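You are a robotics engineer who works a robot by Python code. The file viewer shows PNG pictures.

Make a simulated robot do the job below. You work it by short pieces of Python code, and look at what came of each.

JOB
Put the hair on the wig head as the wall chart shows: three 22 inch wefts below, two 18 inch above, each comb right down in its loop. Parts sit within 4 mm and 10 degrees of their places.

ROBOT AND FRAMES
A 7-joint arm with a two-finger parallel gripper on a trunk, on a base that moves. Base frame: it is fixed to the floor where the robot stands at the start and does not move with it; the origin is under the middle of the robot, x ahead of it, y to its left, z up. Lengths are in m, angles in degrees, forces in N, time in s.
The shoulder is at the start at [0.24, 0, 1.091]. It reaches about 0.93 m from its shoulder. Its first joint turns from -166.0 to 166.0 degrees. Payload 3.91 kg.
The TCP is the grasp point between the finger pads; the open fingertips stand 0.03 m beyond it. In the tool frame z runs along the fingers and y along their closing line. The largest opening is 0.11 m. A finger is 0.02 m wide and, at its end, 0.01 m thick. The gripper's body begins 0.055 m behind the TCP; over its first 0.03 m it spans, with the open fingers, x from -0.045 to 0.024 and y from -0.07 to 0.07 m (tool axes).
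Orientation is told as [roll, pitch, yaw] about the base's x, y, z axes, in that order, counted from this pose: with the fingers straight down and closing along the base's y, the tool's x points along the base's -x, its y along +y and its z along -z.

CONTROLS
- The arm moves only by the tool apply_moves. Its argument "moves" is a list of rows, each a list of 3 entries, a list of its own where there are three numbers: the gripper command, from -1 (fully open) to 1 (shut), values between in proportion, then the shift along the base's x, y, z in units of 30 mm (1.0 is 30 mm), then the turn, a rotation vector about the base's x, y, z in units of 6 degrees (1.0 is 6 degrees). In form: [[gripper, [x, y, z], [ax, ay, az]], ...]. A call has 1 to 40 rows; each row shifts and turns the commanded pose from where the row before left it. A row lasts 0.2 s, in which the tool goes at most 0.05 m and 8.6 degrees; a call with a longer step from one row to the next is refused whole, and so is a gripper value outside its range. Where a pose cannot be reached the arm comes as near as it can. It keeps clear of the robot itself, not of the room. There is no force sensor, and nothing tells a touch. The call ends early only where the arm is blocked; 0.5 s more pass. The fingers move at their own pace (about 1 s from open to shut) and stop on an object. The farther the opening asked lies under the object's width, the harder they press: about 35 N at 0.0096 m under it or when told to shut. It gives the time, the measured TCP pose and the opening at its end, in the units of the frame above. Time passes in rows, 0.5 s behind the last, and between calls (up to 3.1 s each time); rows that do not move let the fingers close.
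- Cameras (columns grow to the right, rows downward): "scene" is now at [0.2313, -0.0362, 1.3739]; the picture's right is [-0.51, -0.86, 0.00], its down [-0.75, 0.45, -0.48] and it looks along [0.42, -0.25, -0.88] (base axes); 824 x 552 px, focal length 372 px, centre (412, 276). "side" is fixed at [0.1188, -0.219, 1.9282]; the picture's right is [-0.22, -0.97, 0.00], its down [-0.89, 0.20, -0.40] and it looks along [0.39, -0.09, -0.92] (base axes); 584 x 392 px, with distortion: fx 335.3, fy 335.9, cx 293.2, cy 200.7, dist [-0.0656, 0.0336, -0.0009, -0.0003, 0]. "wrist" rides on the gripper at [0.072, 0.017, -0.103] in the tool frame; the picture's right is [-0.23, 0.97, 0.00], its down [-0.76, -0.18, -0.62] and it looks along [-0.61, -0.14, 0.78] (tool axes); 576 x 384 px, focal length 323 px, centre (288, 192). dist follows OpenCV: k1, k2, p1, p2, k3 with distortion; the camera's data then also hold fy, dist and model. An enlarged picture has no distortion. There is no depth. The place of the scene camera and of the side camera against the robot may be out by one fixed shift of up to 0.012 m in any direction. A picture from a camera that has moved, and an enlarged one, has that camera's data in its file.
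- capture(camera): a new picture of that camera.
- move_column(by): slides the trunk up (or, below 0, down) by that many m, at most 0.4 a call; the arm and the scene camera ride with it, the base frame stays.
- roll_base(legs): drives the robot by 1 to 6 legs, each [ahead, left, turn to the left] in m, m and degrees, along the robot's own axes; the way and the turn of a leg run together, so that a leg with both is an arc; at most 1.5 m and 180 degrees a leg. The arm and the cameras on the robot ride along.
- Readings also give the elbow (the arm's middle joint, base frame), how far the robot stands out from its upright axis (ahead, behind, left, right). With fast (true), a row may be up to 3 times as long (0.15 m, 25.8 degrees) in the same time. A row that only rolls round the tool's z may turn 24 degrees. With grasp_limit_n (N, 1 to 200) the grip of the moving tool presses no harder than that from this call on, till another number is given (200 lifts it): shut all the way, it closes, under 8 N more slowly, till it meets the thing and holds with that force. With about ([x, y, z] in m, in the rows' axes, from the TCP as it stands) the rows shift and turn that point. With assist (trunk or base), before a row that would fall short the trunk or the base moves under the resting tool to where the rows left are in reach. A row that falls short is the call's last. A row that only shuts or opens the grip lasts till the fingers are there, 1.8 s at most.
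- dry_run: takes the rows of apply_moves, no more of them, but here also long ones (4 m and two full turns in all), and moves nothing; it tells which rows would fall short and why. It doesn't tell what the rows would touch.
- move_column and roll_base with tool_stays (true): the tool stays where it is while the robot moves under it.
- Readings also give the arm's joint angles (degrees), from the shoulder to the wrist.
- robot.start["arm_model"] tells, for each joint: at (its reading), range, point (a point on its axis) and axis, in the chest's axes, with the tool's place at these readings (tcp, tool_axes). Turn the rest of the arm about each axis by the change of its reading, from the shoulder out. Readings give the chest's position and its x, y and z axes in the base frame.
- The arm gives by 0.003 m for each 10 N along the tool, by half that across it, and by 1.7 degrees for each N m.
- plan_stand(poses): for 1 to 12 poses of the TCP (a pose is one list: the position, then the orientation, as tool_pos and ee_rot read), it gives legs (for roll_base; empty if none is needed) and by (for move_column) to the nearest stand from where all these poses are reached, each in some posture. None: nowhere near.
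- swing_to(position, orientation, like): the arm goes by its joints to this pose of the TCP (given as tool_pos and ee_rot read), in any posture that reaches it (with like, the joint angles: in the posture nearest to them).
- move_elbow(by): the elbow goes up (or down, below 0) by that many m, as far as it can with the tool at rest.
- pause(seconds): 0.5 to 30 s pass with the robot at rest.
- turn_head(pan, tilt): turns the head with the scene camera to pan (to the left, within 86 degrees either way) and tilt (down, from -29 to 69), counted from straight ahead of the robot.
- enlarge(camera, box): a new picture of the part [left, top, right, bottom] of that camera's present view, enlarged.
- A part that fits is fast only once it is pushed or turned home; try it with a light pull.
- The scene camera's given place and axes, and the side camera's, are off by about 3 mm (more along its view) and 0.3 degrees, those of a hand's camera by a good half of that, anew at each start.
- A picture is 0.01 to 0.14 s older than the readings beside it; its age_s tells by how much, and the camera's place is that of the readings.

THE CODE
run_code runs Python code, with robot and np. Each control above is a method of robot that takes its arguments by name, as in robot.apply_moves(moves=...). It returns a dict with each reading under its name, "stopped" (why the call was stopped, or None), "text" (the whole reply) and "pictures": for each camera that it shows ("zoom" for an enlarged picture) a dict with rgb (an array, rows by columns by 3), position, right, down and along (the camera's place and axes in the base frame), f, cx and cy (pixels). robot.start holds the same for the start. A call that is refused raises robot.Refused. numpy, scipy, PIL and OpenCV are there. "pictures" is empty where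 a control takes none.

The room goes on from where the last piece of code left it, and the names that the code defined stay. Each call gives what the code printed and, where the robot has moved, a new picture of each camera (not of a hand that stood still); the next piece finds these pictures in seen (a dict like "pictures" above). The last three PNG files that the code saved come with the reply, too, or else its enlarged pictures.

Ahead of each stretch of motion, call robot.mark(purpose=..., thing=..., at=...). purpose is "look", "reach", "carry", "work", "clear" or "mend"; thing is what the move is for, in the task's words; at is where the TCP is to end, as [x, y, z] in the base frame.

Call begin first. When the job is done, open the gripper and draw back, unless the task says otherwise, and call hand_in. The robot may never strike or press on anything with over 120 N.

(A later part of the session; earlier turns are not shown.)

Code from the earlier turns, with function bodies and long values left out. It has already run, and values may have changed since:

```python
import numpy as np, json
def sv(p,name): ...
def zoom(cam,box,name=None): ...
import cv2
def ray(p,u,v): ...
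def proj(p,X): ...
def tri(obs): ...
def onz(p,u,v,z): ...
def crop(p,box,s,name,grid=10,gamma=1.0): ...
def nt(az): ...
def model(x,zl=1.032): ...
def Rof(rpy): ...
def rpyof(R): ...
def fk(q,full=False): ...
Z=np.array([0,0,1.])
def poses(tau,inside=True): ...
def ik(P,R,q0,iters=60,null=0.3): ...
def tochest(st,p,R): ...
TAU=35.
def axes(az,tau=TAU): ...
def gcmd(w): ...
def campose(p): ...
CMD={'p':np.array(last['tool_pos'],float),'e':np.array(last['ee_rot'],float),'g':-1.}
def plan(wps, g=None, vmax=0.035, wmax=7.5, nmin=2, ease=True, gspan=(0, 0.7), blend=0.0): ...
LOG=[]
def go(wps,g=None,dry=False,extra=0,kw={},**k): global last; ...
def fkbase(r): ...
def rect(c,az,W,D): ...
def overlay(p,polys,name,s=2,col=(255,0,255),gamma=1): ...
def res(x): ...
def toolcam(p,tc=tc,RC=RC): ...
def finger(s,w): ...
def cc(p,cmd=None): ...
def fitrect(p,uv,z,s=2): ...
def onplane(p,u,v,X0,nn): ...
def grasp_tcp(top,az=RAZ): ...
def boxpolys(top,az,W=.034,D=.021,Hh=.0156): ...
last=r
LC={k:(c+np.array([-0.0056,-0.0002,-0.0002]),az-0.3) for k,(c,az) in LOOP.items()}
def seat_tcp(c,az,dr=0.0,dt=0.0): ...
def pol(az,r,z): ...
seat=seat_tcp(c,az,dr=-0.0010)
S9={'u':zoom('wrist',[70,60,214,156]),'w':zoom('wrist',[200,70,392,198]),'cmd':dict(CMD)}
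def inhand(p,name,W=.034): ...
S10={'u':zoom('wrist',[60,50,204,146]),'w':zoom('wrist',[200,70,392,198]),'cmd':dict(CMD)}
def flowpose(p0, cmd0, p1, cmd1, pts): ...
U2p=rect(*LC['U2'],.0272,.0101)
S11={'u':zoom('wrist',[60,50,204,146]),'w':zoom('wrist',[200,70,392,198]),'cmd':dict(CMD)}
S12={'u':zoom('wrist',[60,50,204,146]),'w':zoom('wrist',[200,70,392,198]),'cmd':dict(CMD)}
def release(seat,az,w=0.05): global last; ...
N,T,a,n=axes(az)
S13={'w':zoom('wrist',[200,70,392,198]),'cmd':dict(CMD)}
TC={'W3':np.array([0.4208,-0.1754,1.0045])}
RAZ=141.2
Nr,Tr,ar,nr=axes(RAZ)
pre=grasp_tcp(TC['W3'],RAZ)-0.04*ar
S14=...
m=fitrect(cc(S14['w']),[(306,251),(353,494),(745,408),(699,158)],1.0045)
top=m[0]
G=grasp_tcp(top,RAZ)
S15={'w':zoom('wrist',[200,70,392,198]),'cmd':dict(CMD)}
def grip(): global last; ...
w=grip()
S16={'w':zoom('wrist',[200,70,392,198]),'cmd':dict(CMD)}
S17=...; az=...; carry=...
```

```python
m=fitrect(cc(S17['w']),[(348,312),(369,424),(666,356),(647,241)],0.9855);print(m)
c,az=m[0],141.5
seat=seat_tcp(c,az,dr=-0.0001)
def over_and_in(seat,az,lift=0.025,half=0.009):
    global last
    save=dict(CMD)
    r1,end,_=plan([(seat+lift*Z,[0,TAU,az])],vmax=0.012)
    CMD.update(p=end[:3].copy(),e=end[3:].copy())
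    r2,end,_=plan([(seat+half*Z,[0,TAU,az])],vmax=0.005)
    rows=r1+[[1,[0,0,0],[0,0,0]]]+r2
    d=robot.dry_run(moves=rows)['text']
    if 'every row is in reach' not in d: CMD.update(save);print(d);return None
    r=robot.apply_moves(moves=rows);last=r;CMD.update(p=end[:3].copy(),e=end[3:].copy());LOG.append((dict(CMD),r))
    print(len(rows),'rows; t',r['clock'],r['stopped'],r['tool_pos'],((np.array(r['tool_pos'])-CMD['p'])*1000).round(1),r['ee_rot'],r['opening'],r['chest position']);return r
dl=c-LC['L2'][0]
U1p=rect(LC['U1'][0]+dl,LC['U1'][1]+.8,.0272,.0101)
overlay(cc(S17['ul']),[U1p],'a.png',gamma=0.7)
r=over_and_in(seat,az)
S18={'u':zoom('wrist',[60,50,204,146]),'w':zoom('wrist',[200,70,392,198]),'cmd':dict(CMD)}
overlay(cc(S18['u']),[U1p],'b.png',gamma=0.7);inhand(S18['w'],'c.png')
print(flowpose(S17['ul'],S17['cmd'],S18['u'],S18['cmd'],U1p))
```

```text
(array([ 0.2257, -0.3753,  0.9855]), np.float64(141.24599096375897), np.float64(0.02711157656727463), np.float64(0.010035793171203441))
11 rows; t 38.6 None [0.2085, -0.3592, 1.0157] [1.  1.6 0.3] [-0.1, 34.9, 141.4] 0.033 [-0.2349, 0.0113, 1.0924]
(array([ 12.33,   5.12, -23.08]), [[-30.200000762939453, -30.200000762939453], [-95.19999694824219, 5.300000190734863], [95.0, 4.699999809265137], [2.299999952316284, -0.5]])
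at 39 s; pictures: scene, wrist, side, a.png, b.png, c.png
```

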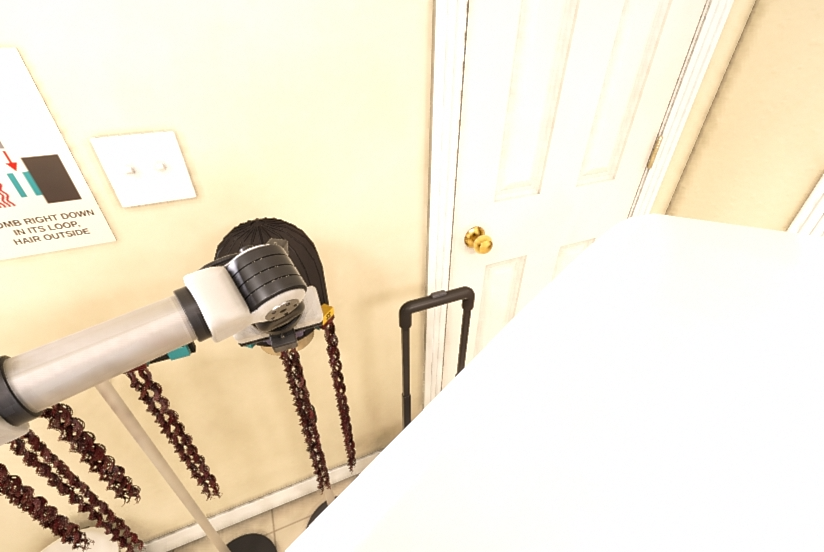

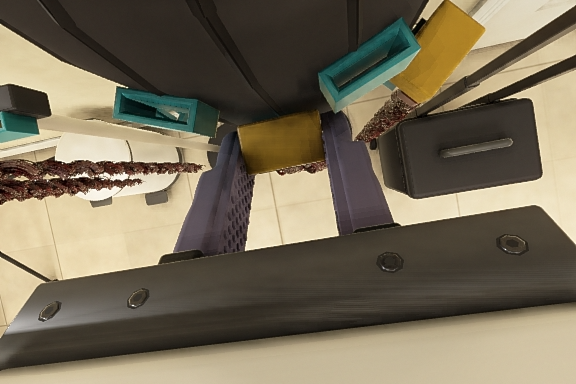

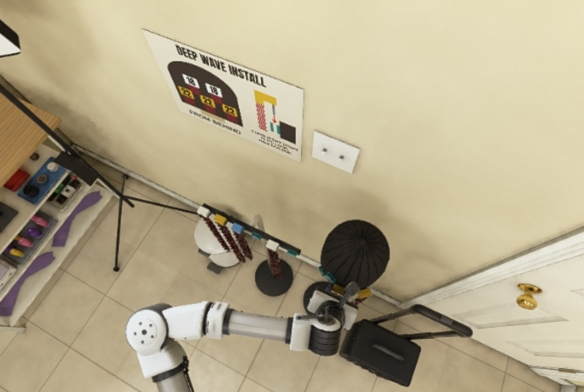

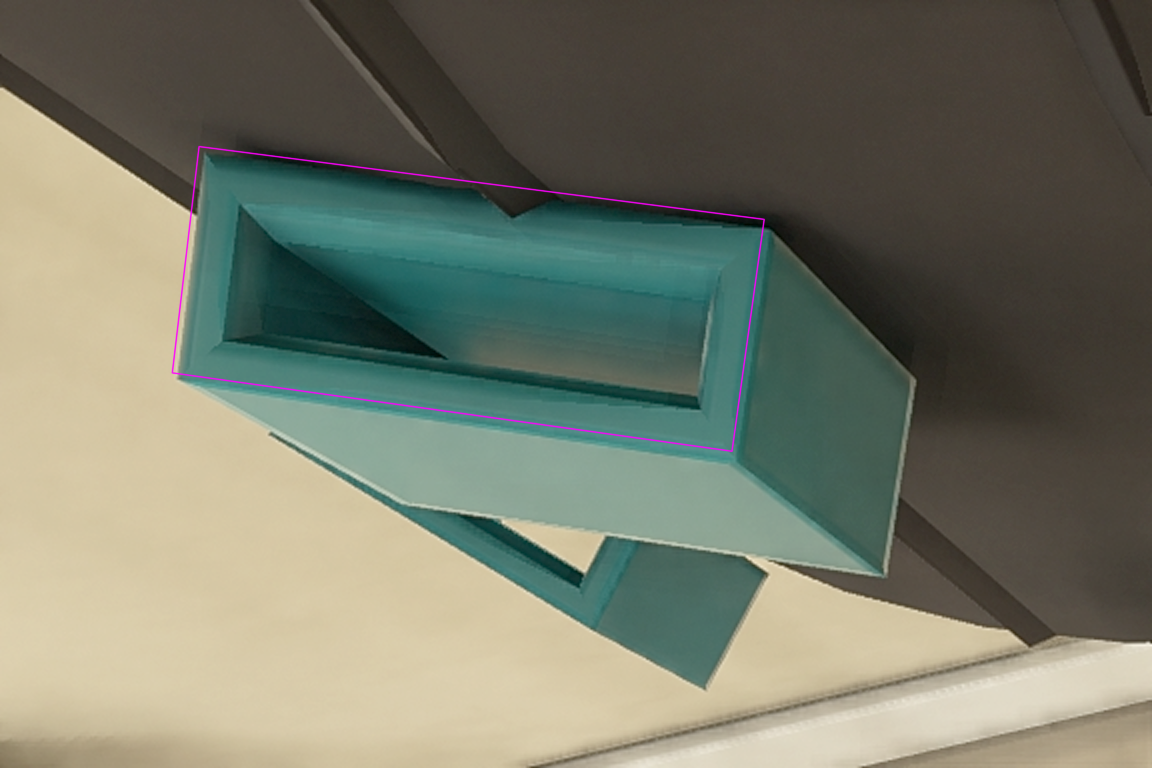

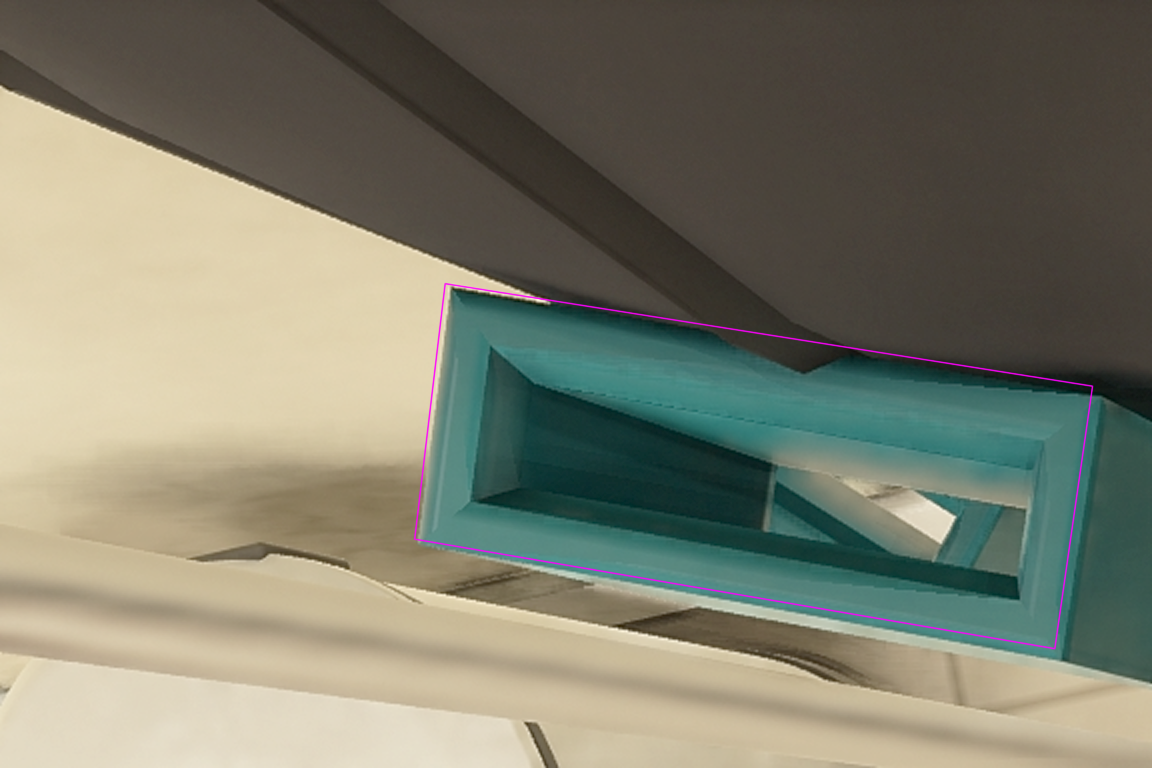

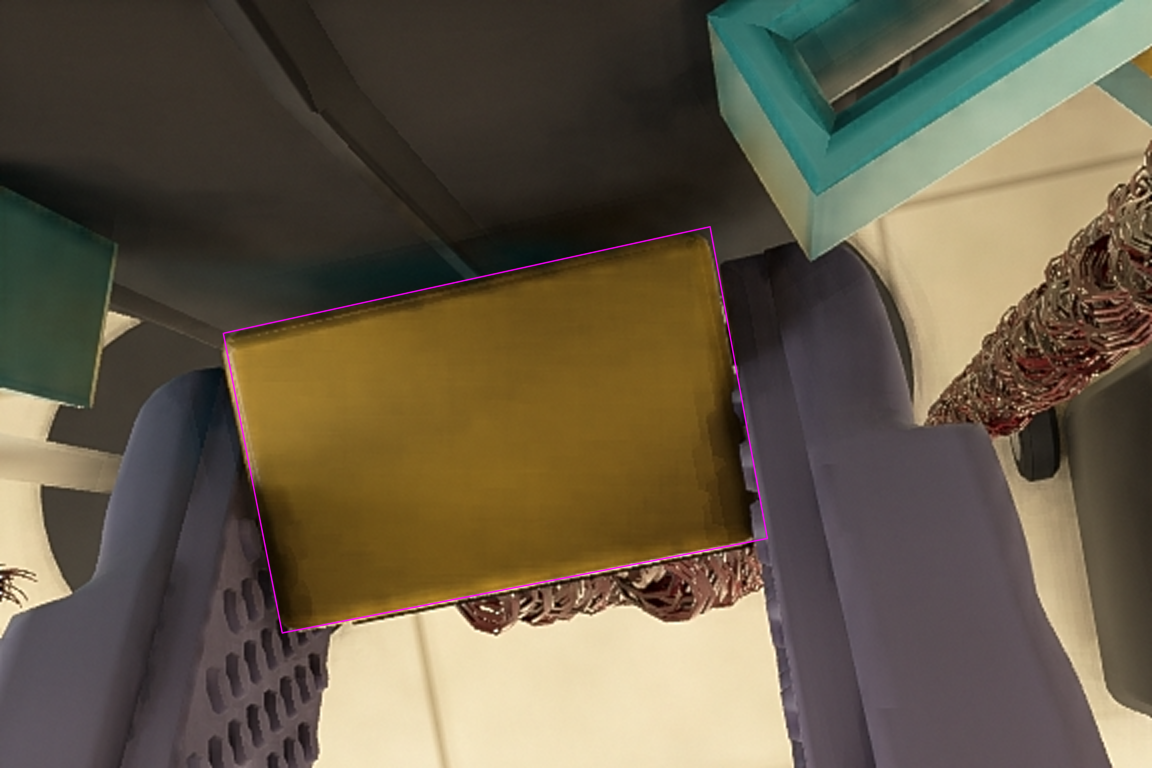

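```python
def press_pull(seat,az,thing,ref,box,depth=0.005,pull=0.0003):
    robot.mark(purpose='work',thing=thing+': press the comb home, then a light pull',at=seat.tolist())
    A={'u':zoom('wrist',box),'cmd':dict(CMD)}
    r=go([(seat-depth*Z,[0,TAU,az])],vmax=0.005,extra=1)
    B={'u':zoom('wrist',box),'w':zoom('wrist',[200,70,392,198]),'cmd':dict(CMD)}
    r=go([(seat+pull*Z,[0,TAU,az])],vmax=0.005,extra=1)
    C={'u':zoom('wrist',box),'w':zoom('wrist',[200,70,392,198]),'cmd':dict(CMD)}
    print('press: lag vs halfway',flowpose(A['u'],A['cmd'],B['u'],B['cmd'],ref))
    print('pull: lag vs halfway',flowpose(A['u'],A['cmd'],C['u'],C['cmd'],ref))
    print('pull vs press (cmd %.1f mm)'%((depth+pull)*1000),flowpose(B['u'],B['cmd'],C['u'],C['cmd'],ref))
    overlay(cc(B['u'],B['cmd']),[ref],'a.png',gamma=0.7);overlay(cc(C['u']),[ref],'b.png',gamma=0.7);inhand(C['w'],'c.png')
    return A,B,C
P2=press_pull(seat,az,'second 22 inch weft',U1p,[60,50,204,146])
```

```text
7 rows; t 40.1 stopped None | pos [0.2077, -0.3601, 1.0048] err mm [0.2 0.7 3.4] rot [0.0, 35.2, 141.4] open 0.033 q [-29.3, 100.7, 81.9, 127.3, 110.6, 79.7, -75.3] chest [-0.2352, 0.0115, 1.0925]
3 rows; t 40.8 stopped None | pos [0.2079, -0.3604, 1.0076] err mm [0.4 0.4 0.9] rot [-0.1, 34.9, 141.4] open 0.033 q [-29.2, 100.9, 81.5, 127.0, 109.7, 80.0, -74.9] chest [-0.235, 0.0113, 1.0923]
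press: lag vs halfway (array([-1.63, -0.37,  6.59]), [[33.20000076293945, 6.0], [71.30000305175781, 27.600000381469727], [22.5, -1.2000000476837158], [22.299999237060547, 3.299999952316284]])
pull: lag vs halfway (array([-0.4 , -0.13,  0.49]), [[-4.900000095367432, -5.0], [7.199999809265137, 9.899999618530273], [-3.0, -3.200000047683716], [-3.4000000953674316, -4.300000190734863]])
pull vs press (cmd 5.3 mm) (array([-0.3 , -0.29, -4.05]), [[-40.29999923706055, -12.300000190734863], [-56.20000076293945, -20.399999618530273], [-40.20000076293945, -4.900000095367432], [-24.899999618530273, -7.5]])
at 41 s; pictures: scene, wrist, side, a.png, b.png, c.png
```

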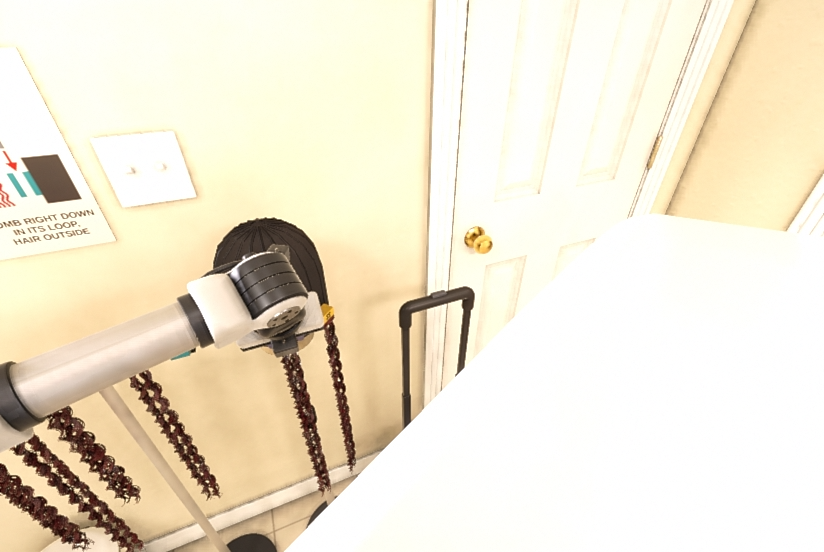

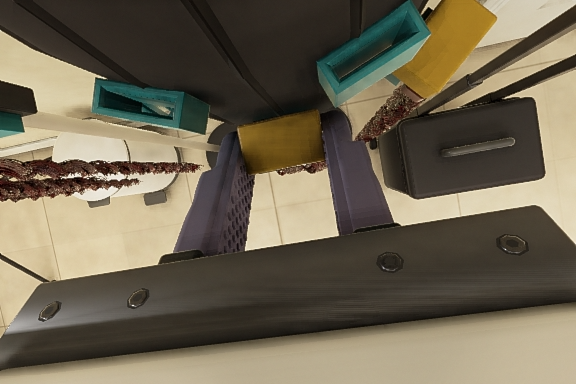

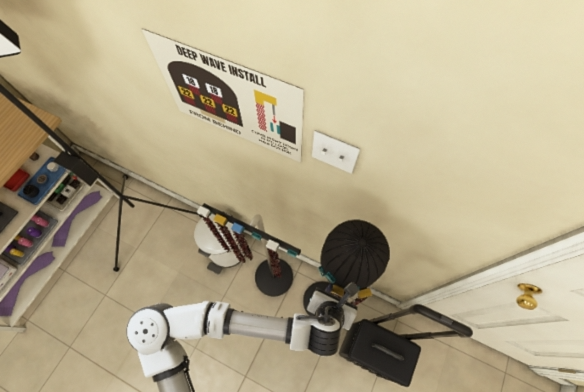

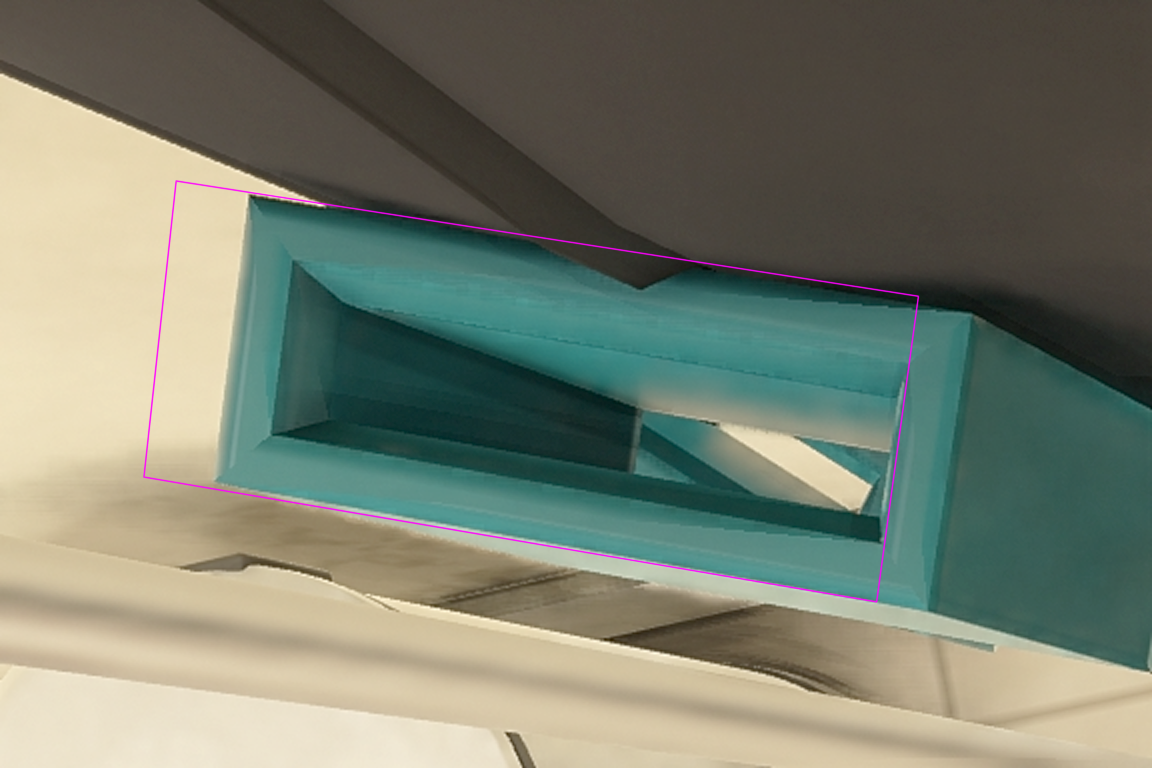

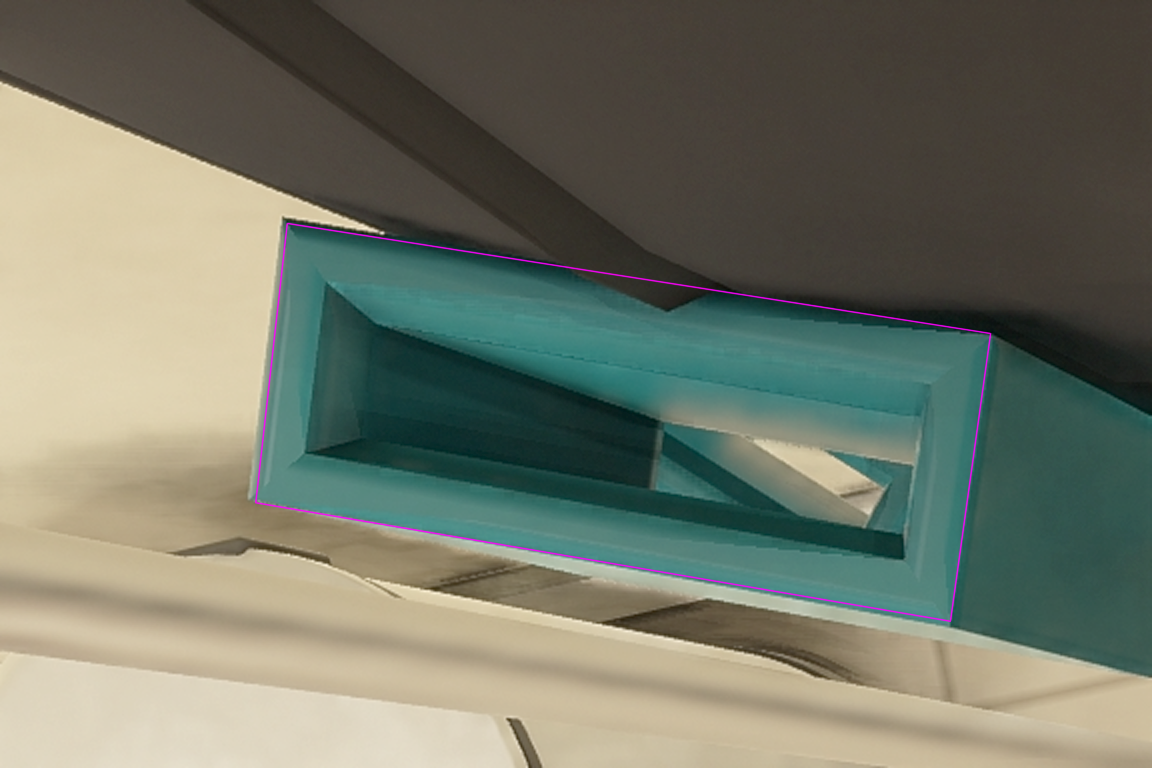

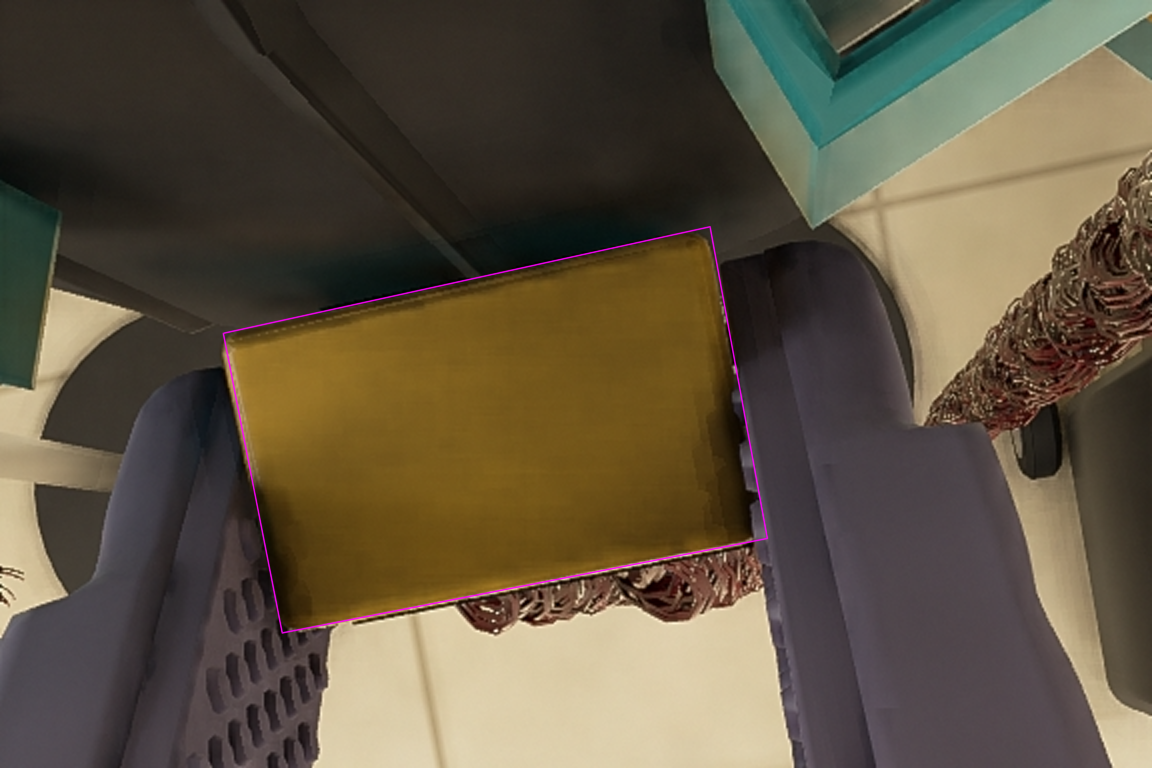

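```python
r=go([(seat+0.0023*Z,[0,TAU,az])],vmax=0.005,extra=1)
D={'u':zoom('wrist',[60,50,204,146]),'w':zoom('wrist',[200,70,392,198]),'cmd':dict(CMD)}
print(flowpose(P2[2]['u'],P2[2]['cmd'],D['u'],D['cmd'],U1p))
overlay(cc(D['u']),[U1p],'b.png',gamma=0.7)
```

```text
3 rows; t 41.5 stopped None | pos [0.2087, -0.3601, 1.01] err mm [1.2 0.7 1.3] rot [-0.1, 34.9, 141.4] open 0.033 q [-29.2, 101.0, 81.2, 126.9, 109.5, 80.1, -74.8] chest [-0.2349, 0.0113, 1.0923]
(array([ 0.94,  0.27, -1.56]), [[3.799999952316284, 3.0], [-13.199999809265137, -3.700000047683716], [2.9000000953674316, 2.5], [3.0, 2.9000000953674316]])
at 42 s; pictures: scene, wrist, side, b.png
```

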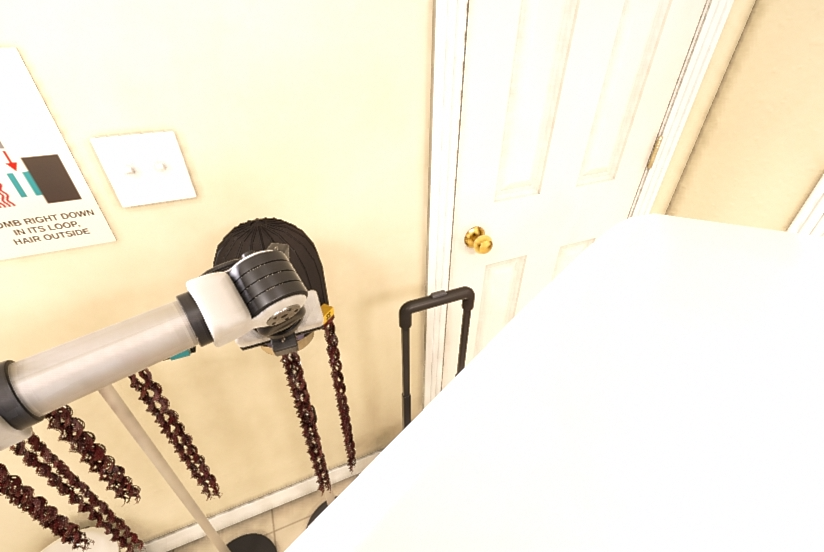

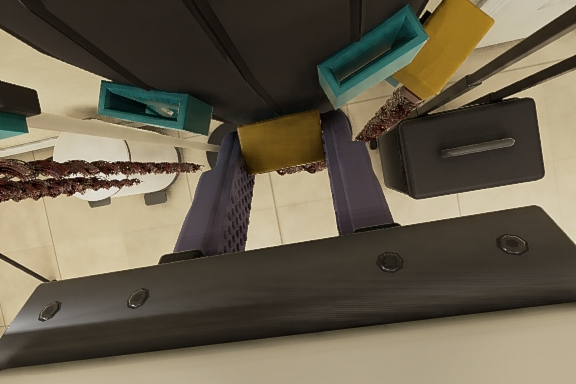

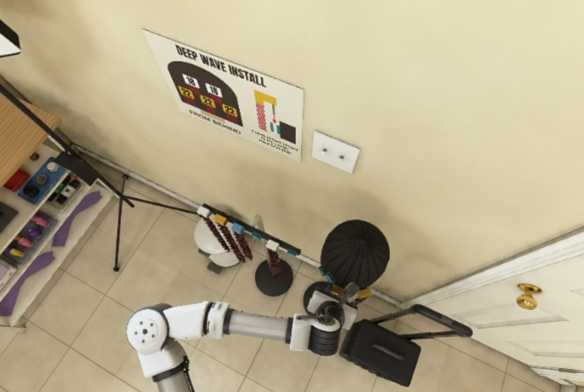

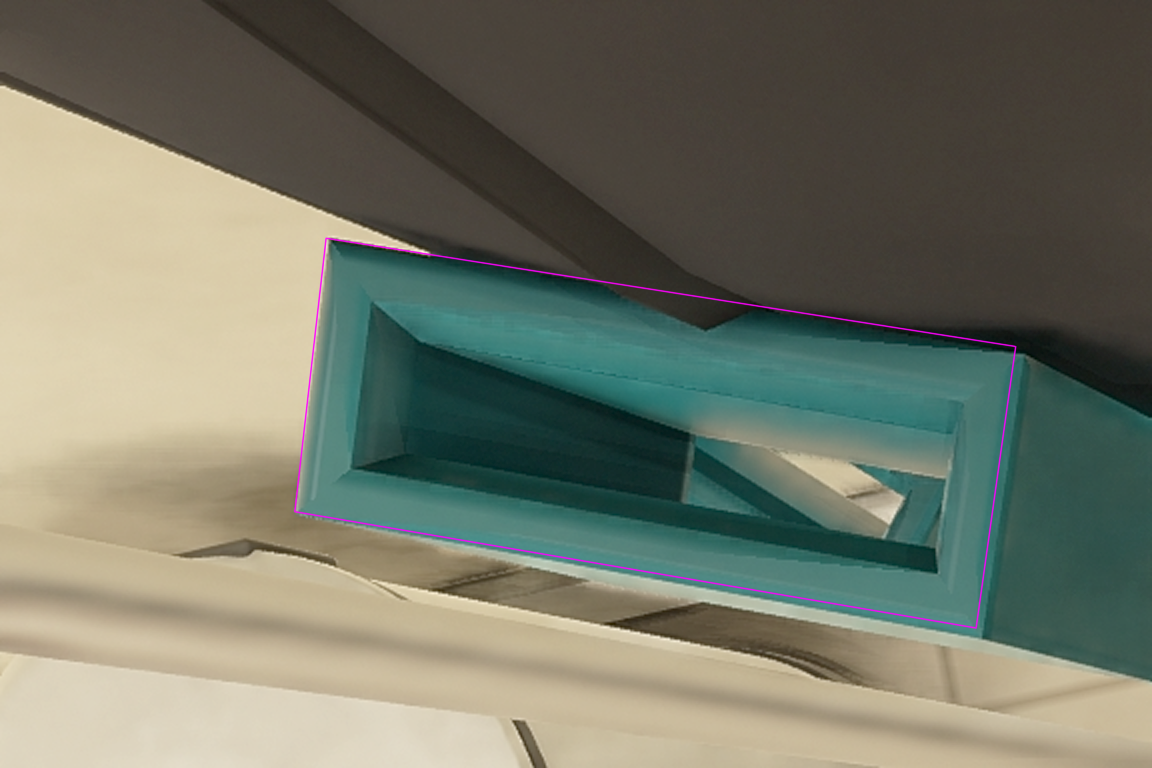

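```python
def corners(p,cmd,ref,guess=None):
    # fit hand offset from the teal loop's outline by matching its top rim's edges
    im=p['rgb'].astype(float);c0=cc(p,cmd)
    teal=(im[...,1]-im[...,0])/(im.sum(2)+30)
    teal=cv2.GaussianBlur(teal,(0,0),1.0)
    from scipy.ndimage import map_coordinates
    best=[]
    for dz in np.arange(-4,8,0.1):
        uv=proj(c0,ref-np.array([0,0,dz*1e-3]))-0.5
        A,B=uv[0],uv[1];t=(B-A)/np.linalg.norm(B-A);nn=np.array([t[1],-t[0]])
        P=A+np.linspace(.15,.85,20)[:,None]*(B-A)
        g=map_coordinates(teal,(P+1.5*nn).T[::-1],order=1)-map_coordinates(teal,(P-1.5*nn).T[::-1],order=1)
        best.append((abs(g.mean()),dz))
    return round(max(best)[1],2)
for nm,X in [('half',P2[0]),('press',P2[1]),('pull',P2[2]),('pull2',D)]: print(nm,corners(X['u'],X['cmd'],U1p))
for nm,X in [('L3 half',S9),('-2',S10),('-5',S11),('0',S12)]: print(nm,corners(X['u'],X['cmd'],U2p))
robot.mark(purpose='work',thing='second 22 inch weft: lift clear and press the comb home again',at=seat.tolist())
box=[60,50,204,146]
go([(seat+0.022*Z,[0,TAU,az])],vmax=0.008)
go([(seat-0.008*Z,[0,TAU,az])],vmax=0.006,extra=2)
E={'u':zoom('wrist',box),'w':zoom('wrist',[200,70,392,198]),'cmd':dict(CMD)};print('press -8: lag',corners(E['u'],E['cmd'],U1p))
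go([(seat-0.0003*Z,[0,TAU,az])],vmax=0.004,extra=3)
F={'u':zoom('wrist',box),'w':zoom('wrist',[200,70,392,198]),'cmd':dict(CMD)};print('pull -0.3: lag',corners(F['u'],F['cmd'],U1p))
overlay(cc(E['u'],E['cmd']),[U1p],'a.png',gamma=0.7);overlay(cc(F['u']),[U1p],'b.png',gamma=0.7);inhand(F['w'],'c.png')
```

```text
half 0.5
press 3.5
pull 0.0
pull2 0.4
L3 half 0.6
-2 1.1
-5 3.5
0 -0.9
4 rows; t 42.7 stopped None | pos [0.2076, -0.3606, 1.0299] err mm [0.1 0.2 1.5] rot [-0.1, 34.9, 141.4] open 0.033 q [-29.3, 102.4, 78.6, 125.9, 106.7, 81.1, -73.6] chest [-0.2349, 0.0113, 1.0924]
10 rows; t 44.8 stopped None | pos [0.2079, -0.3614, 1.0042] err mm [ 0.4 -0.6  5.8] rot [0.0, 35.7, 141.5] open 0.033 q [-29.3, 100.6, 82.0, 127.5, 111.0, 79.6, -75.6] chest [-0.2354, 0.0117, 1.0925]
press -8: lag 6.0
5 rows; t 45.9 stopped None | pos [0.208, -0.3608, 1.0068] err mm [0.5 0.  0.7] rot [-0.1, 34.8, 141.5] open 0.033 q [-29.1, 100.9, 81.5, 127.0, 109.8, 80.0, -75.0] chest [-0.2349, 0.0113, 1.0923]
pull -0.3: lag 0.3
at 46 s; pictures: scene, wrist, side, a.png, b.png, c.png
```

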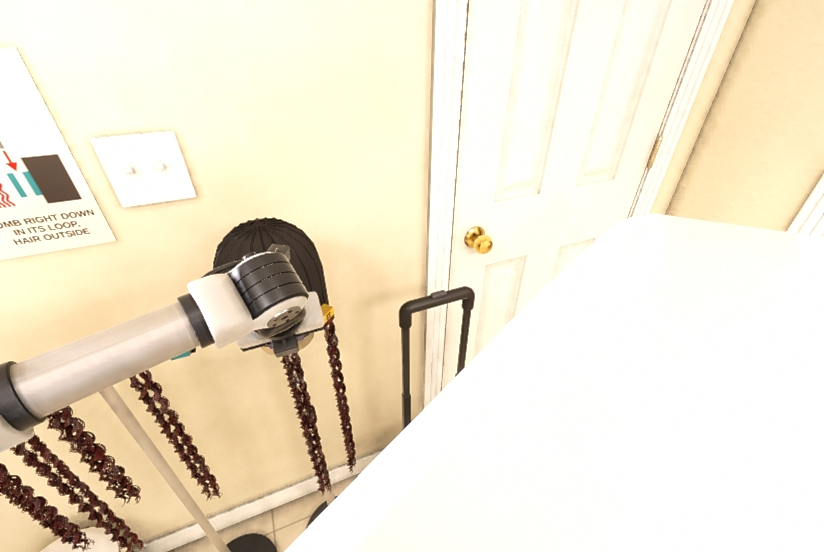

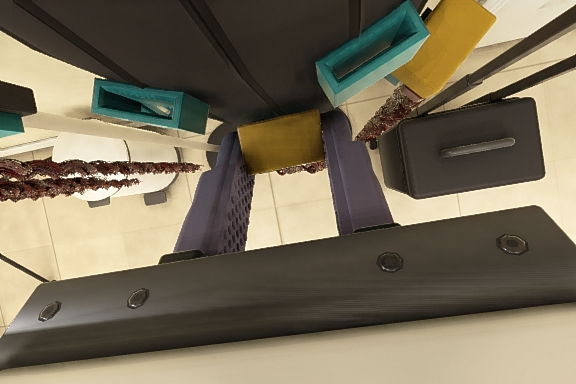

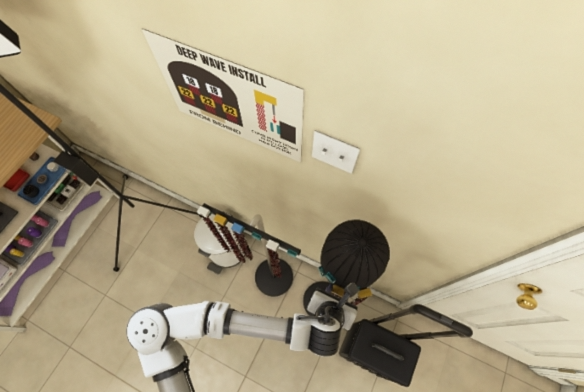

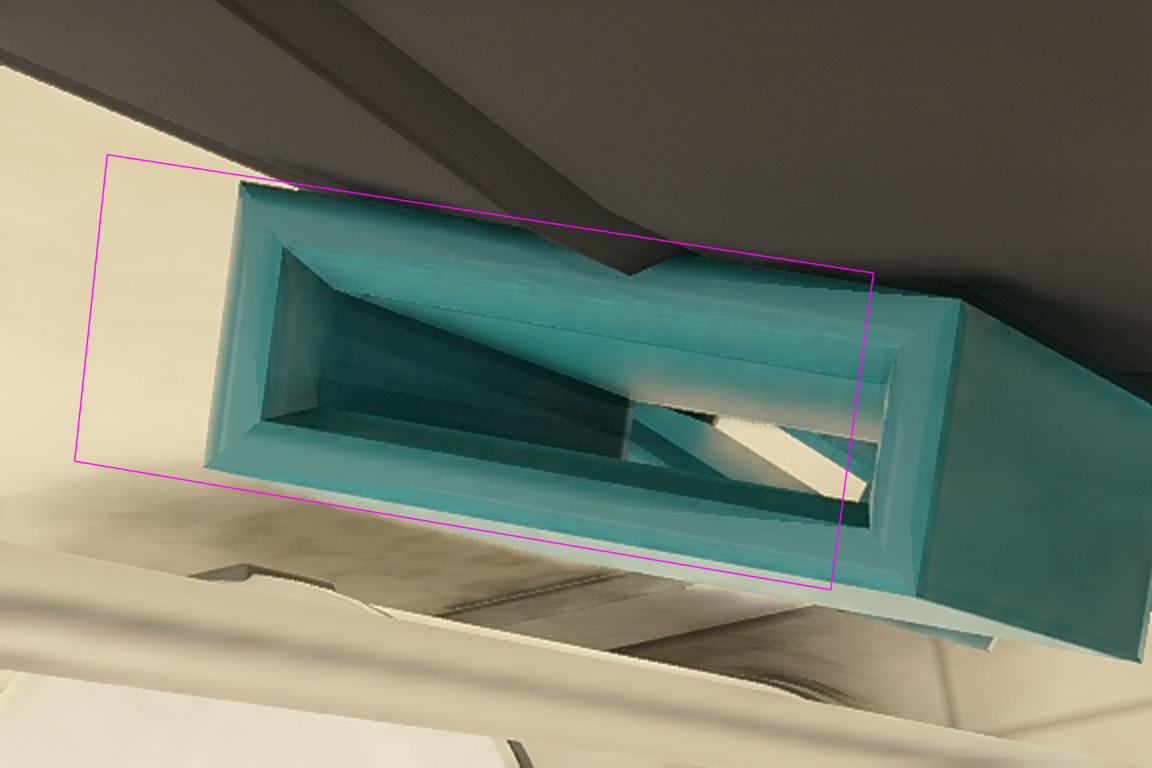

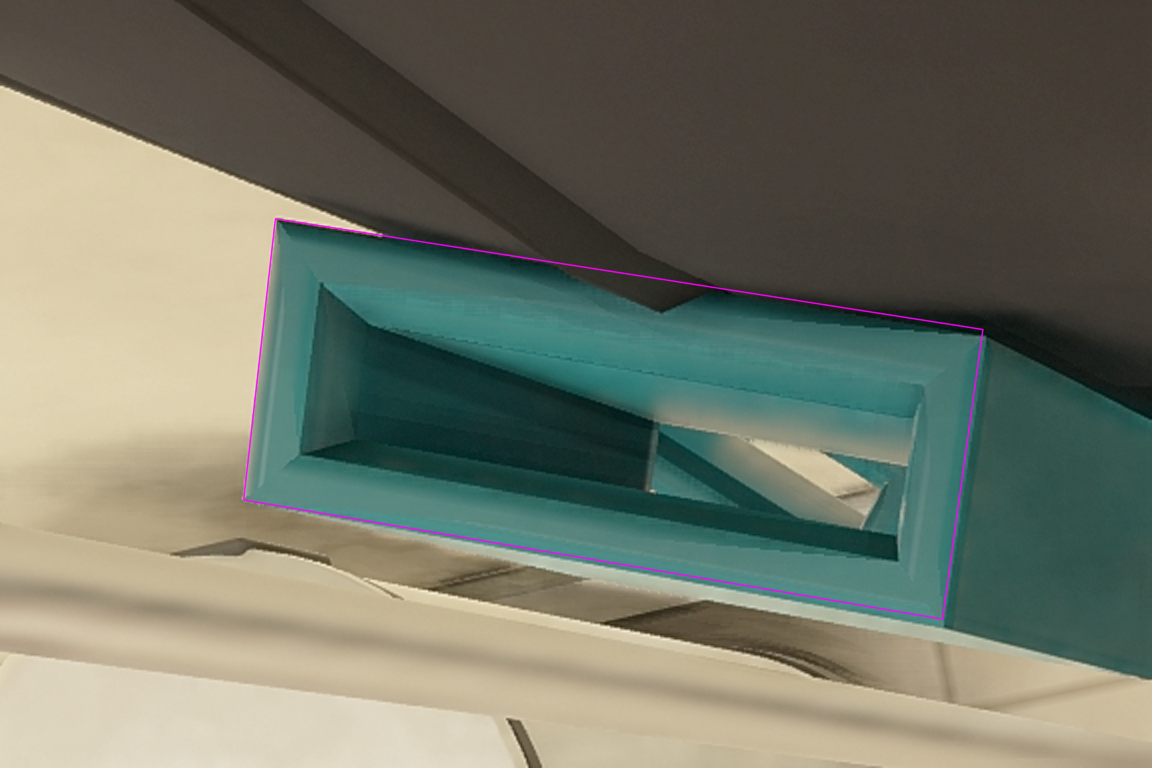

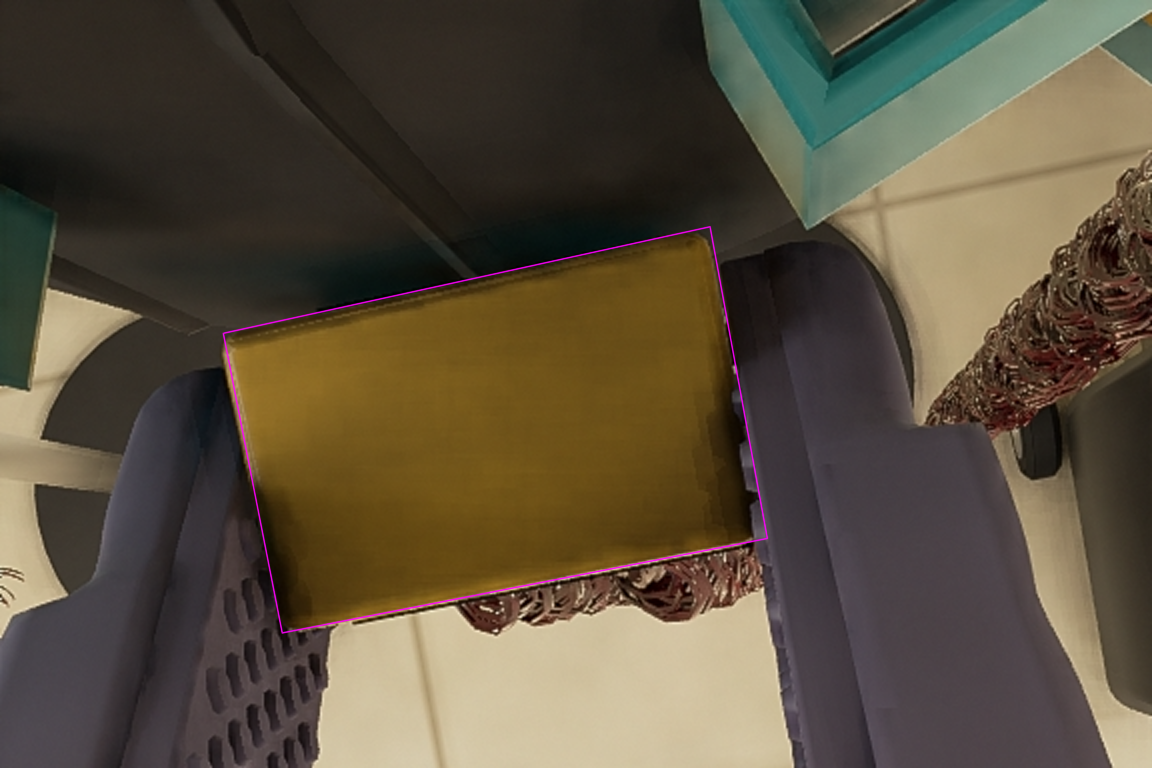

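```python
def seat_and_release(seat,az,w=0.05,depth=0.0035):
    global last
    d=seat-depth*Z-CMD['p']
    rows=[[1,(d/0.03).tolist(),[0,0,0]],[1,[0,0,0],[0,0,0]],[gcmd(w),[0,0,0],[0,0,0]]]
    r=robot.apply_moves(moves=rows);last=r
    CMD.update(p=CMD['p']+d,g=gcmd(w));print('open',r['opening'],r['stopped'])
robot.mark(purpose='work',thing='second 22 inch weft: comb right down in its loop',at=seat.tolist())
N,T,a,n=axes(az)
seat_and_release(seat,az,depth=0.003)
S19={'w':zoom('wrist',[200,70,392,198]),'cmd':dict(CMD)};inhand(S19['w'],'a.png')
TC['W1']=np.array([0.4184,-0.1758,1.0045])-0.116*Tr
pre=grasp_tcp(TC['W1'],RAZ)-0.04*ar
if last['opening']>0.045:
    robot.mark(purpose='reach',thing='third 22 inch weft',at=grasp_tcp(TC['W1'],RAZ).tolist())
    r=go([(seat-0.06*a,[0,TAU,az]),(pre+0.012*Nr+0.012*Z+0.06*Tr,[0,TAU,RAZ]),(pre,[0,TAU,RAZ])],vmax=0.035,blend=0.03,extra=1)
    S20={'w':zoom('wrist',[200,50,392,178]),'cmd':dict(CMD)}
    overlay(cc(S20['w']),[rect(TC['W1'],RAZ,.034,.021)],'b.png')
    S20['s']=zoom('scene',[230,270,368,362],'c.png')
```

```text
open 0.05 None
17 rows; t 51.5 stopped None | pos [0.4623, -0.0611, 1.0438] err mm [0.8 0.5 1.6] rot [0.1, 34.8, 140.9] open 0.05 q [-62.3, 89.7, 71.8, 98.6, 93.1, 73.6, -9.4] chest [-0.2349, 0.0103, 1.0899]
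at 53 s; pictures: scene, wrist, side, a.png, b.png, c.png
```

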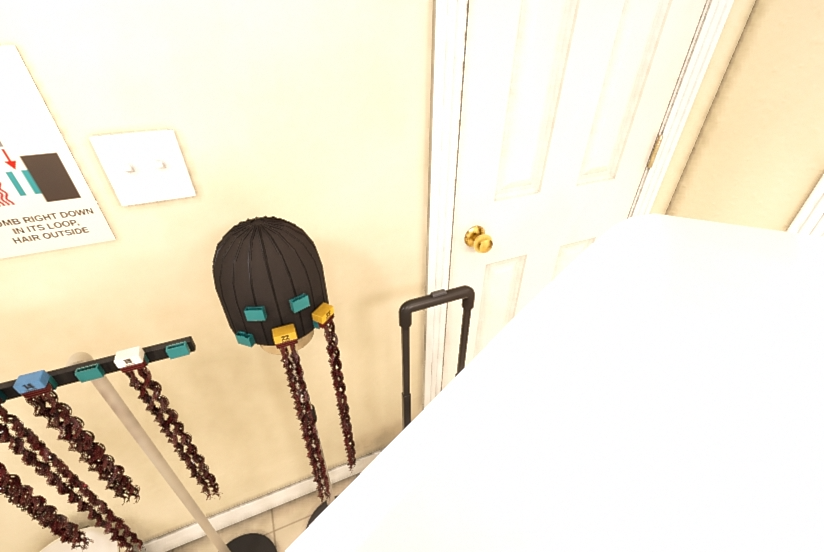

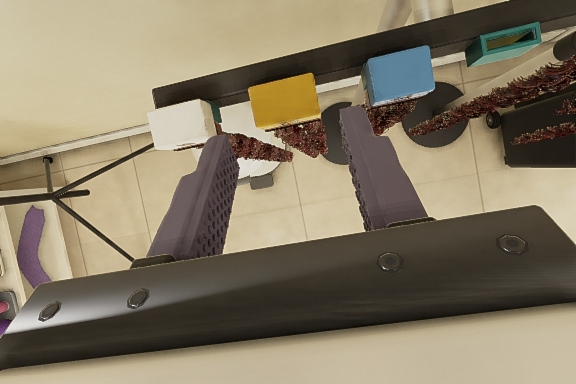

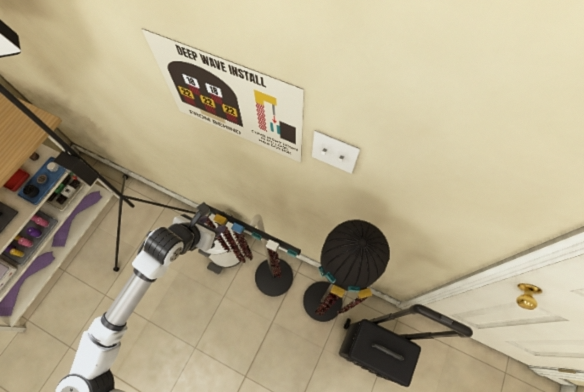

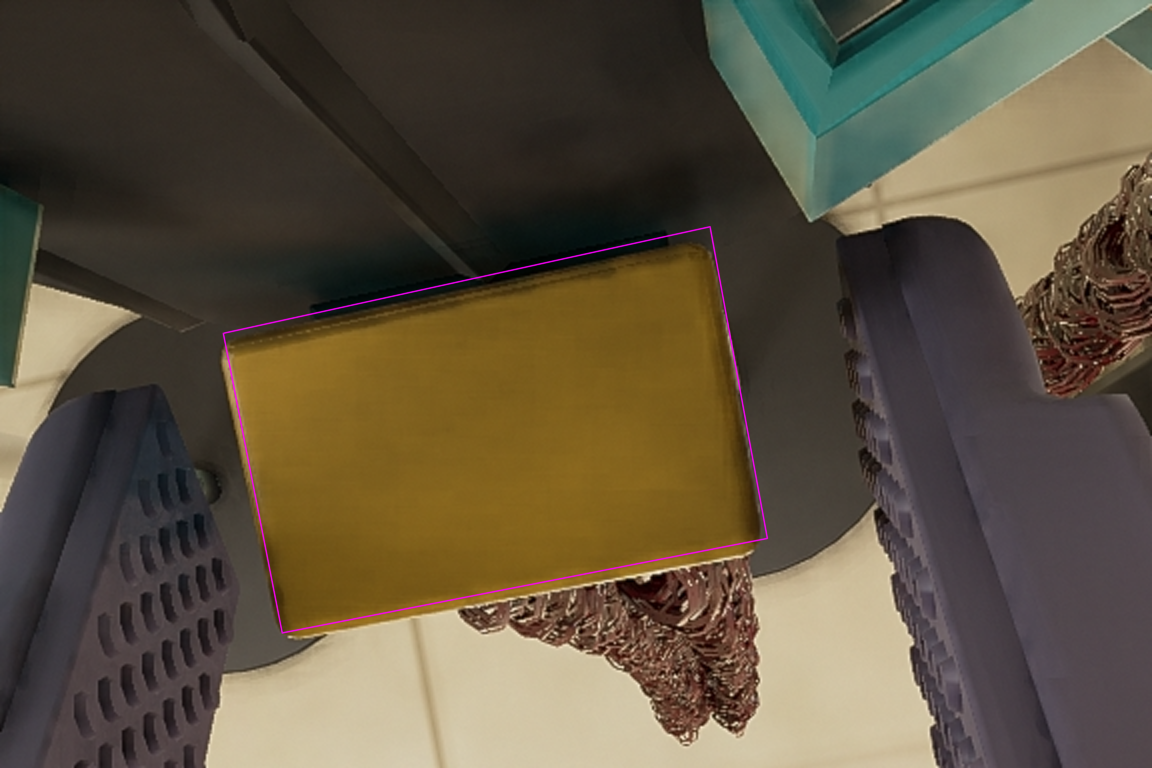

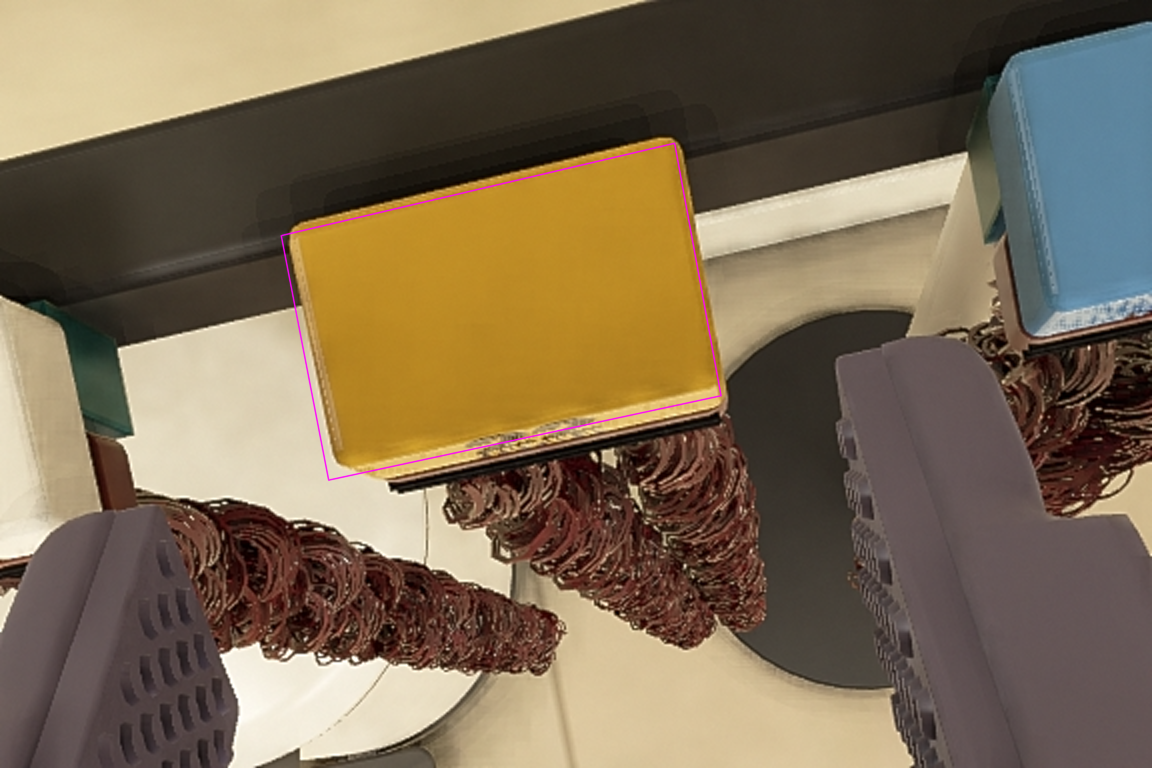

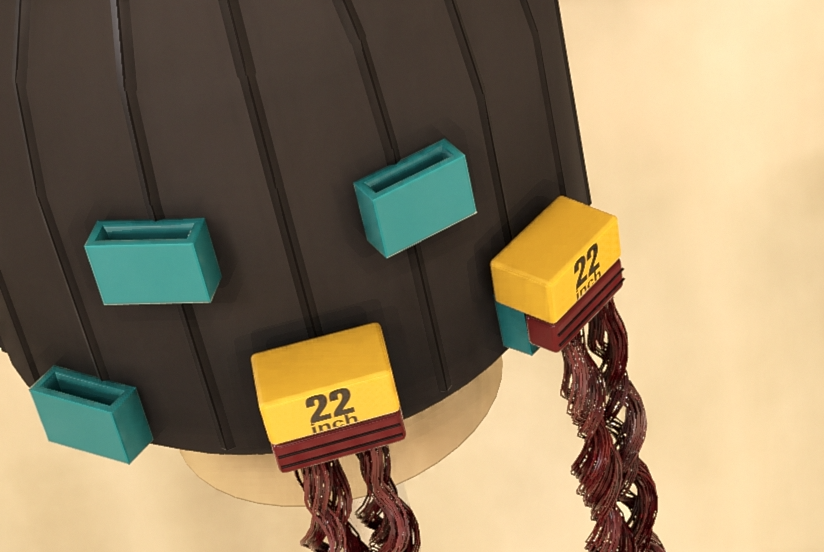

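```python
m=fitrect(cc(S20['w']),[(287,227),(334,469),(724,383),(679,134)],1.0045);print(m)
top=m[0];TC['W1']=top;G=grasp_tcp(top,RAZ)
r=go([(G,[0,TAU,RAZ])],vmax=0.015)
w=grip()
S21={'w':zoom('wrist',[200,70,392,198]),'cmd':dict(CMD)};inhand(S21['w'],'a.png')
if 0.030<w<0.036:
    c,az=LC['L1'][0]+dl,99.7;N,T=nt(az)
    so=seat_tcp(c,az)+0.026*Z+0.026*N
    robot.mark(purpose='carry',thing='third 22 inch weft',at=seat_tcp(c,az).tolist())
    r=carry(G,[(G+0.038*Z+0.002*Nr,[0,TAU,RAZ]),(G+0.04*Z+0.065*Nr+0.01*Tr,[0,TAU,RAZ-3]),(pol(94,0.205,1.04),[0,TAU,az+6]),(so,[0,TAU,az])],vmax=0.028,blend=0.035)
    S22={'w':zoom('wrist',[200,30,392,158]),'h':zoom('wrist',[200,70,392,198]),'ur':zoom('wrist',[290,0,434,96]),'cmd':dict(CMD)}
    overlay(cc(S22['w']),[rect(c,az,.0272,.0101)],'b.png',gamma=0.7);inhand(S22['h'],'c.png')
```

```text
(array([ 0.4913, -0.0863,  1.0045]), np.float64(141.37854444930827), np.float64(0.033819664959087344), np.float64(0.020719839472654607))
6 rows; t 54.6 stopped None | pos [0.4803, -0.0771, 1.0107] err mm [ 0.7 -0.2  1.3] rot [0.0, 34.8, 140.9] open 0.05 q [-59.4, 87.7, 75.0, 96.1, 96.2, 70.7, -9.3] chest [-0.2348, 0.0103, 1.0899]
grip 0.0333 None
21 rows; t 60.1 None [0.2745, -0.2928, 1.0343] [-0.4  0.6  1.9] [0.2, 35.1, 99.8] 0.0333 [-45.3, 88.9, 71.8, 116.1, 84.7, 71.8, -3.4] [-0.235, 0.0114, 1.0891]
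at 61 s; pictures: scene, wrist, side, a.png, b.png, c.png
```

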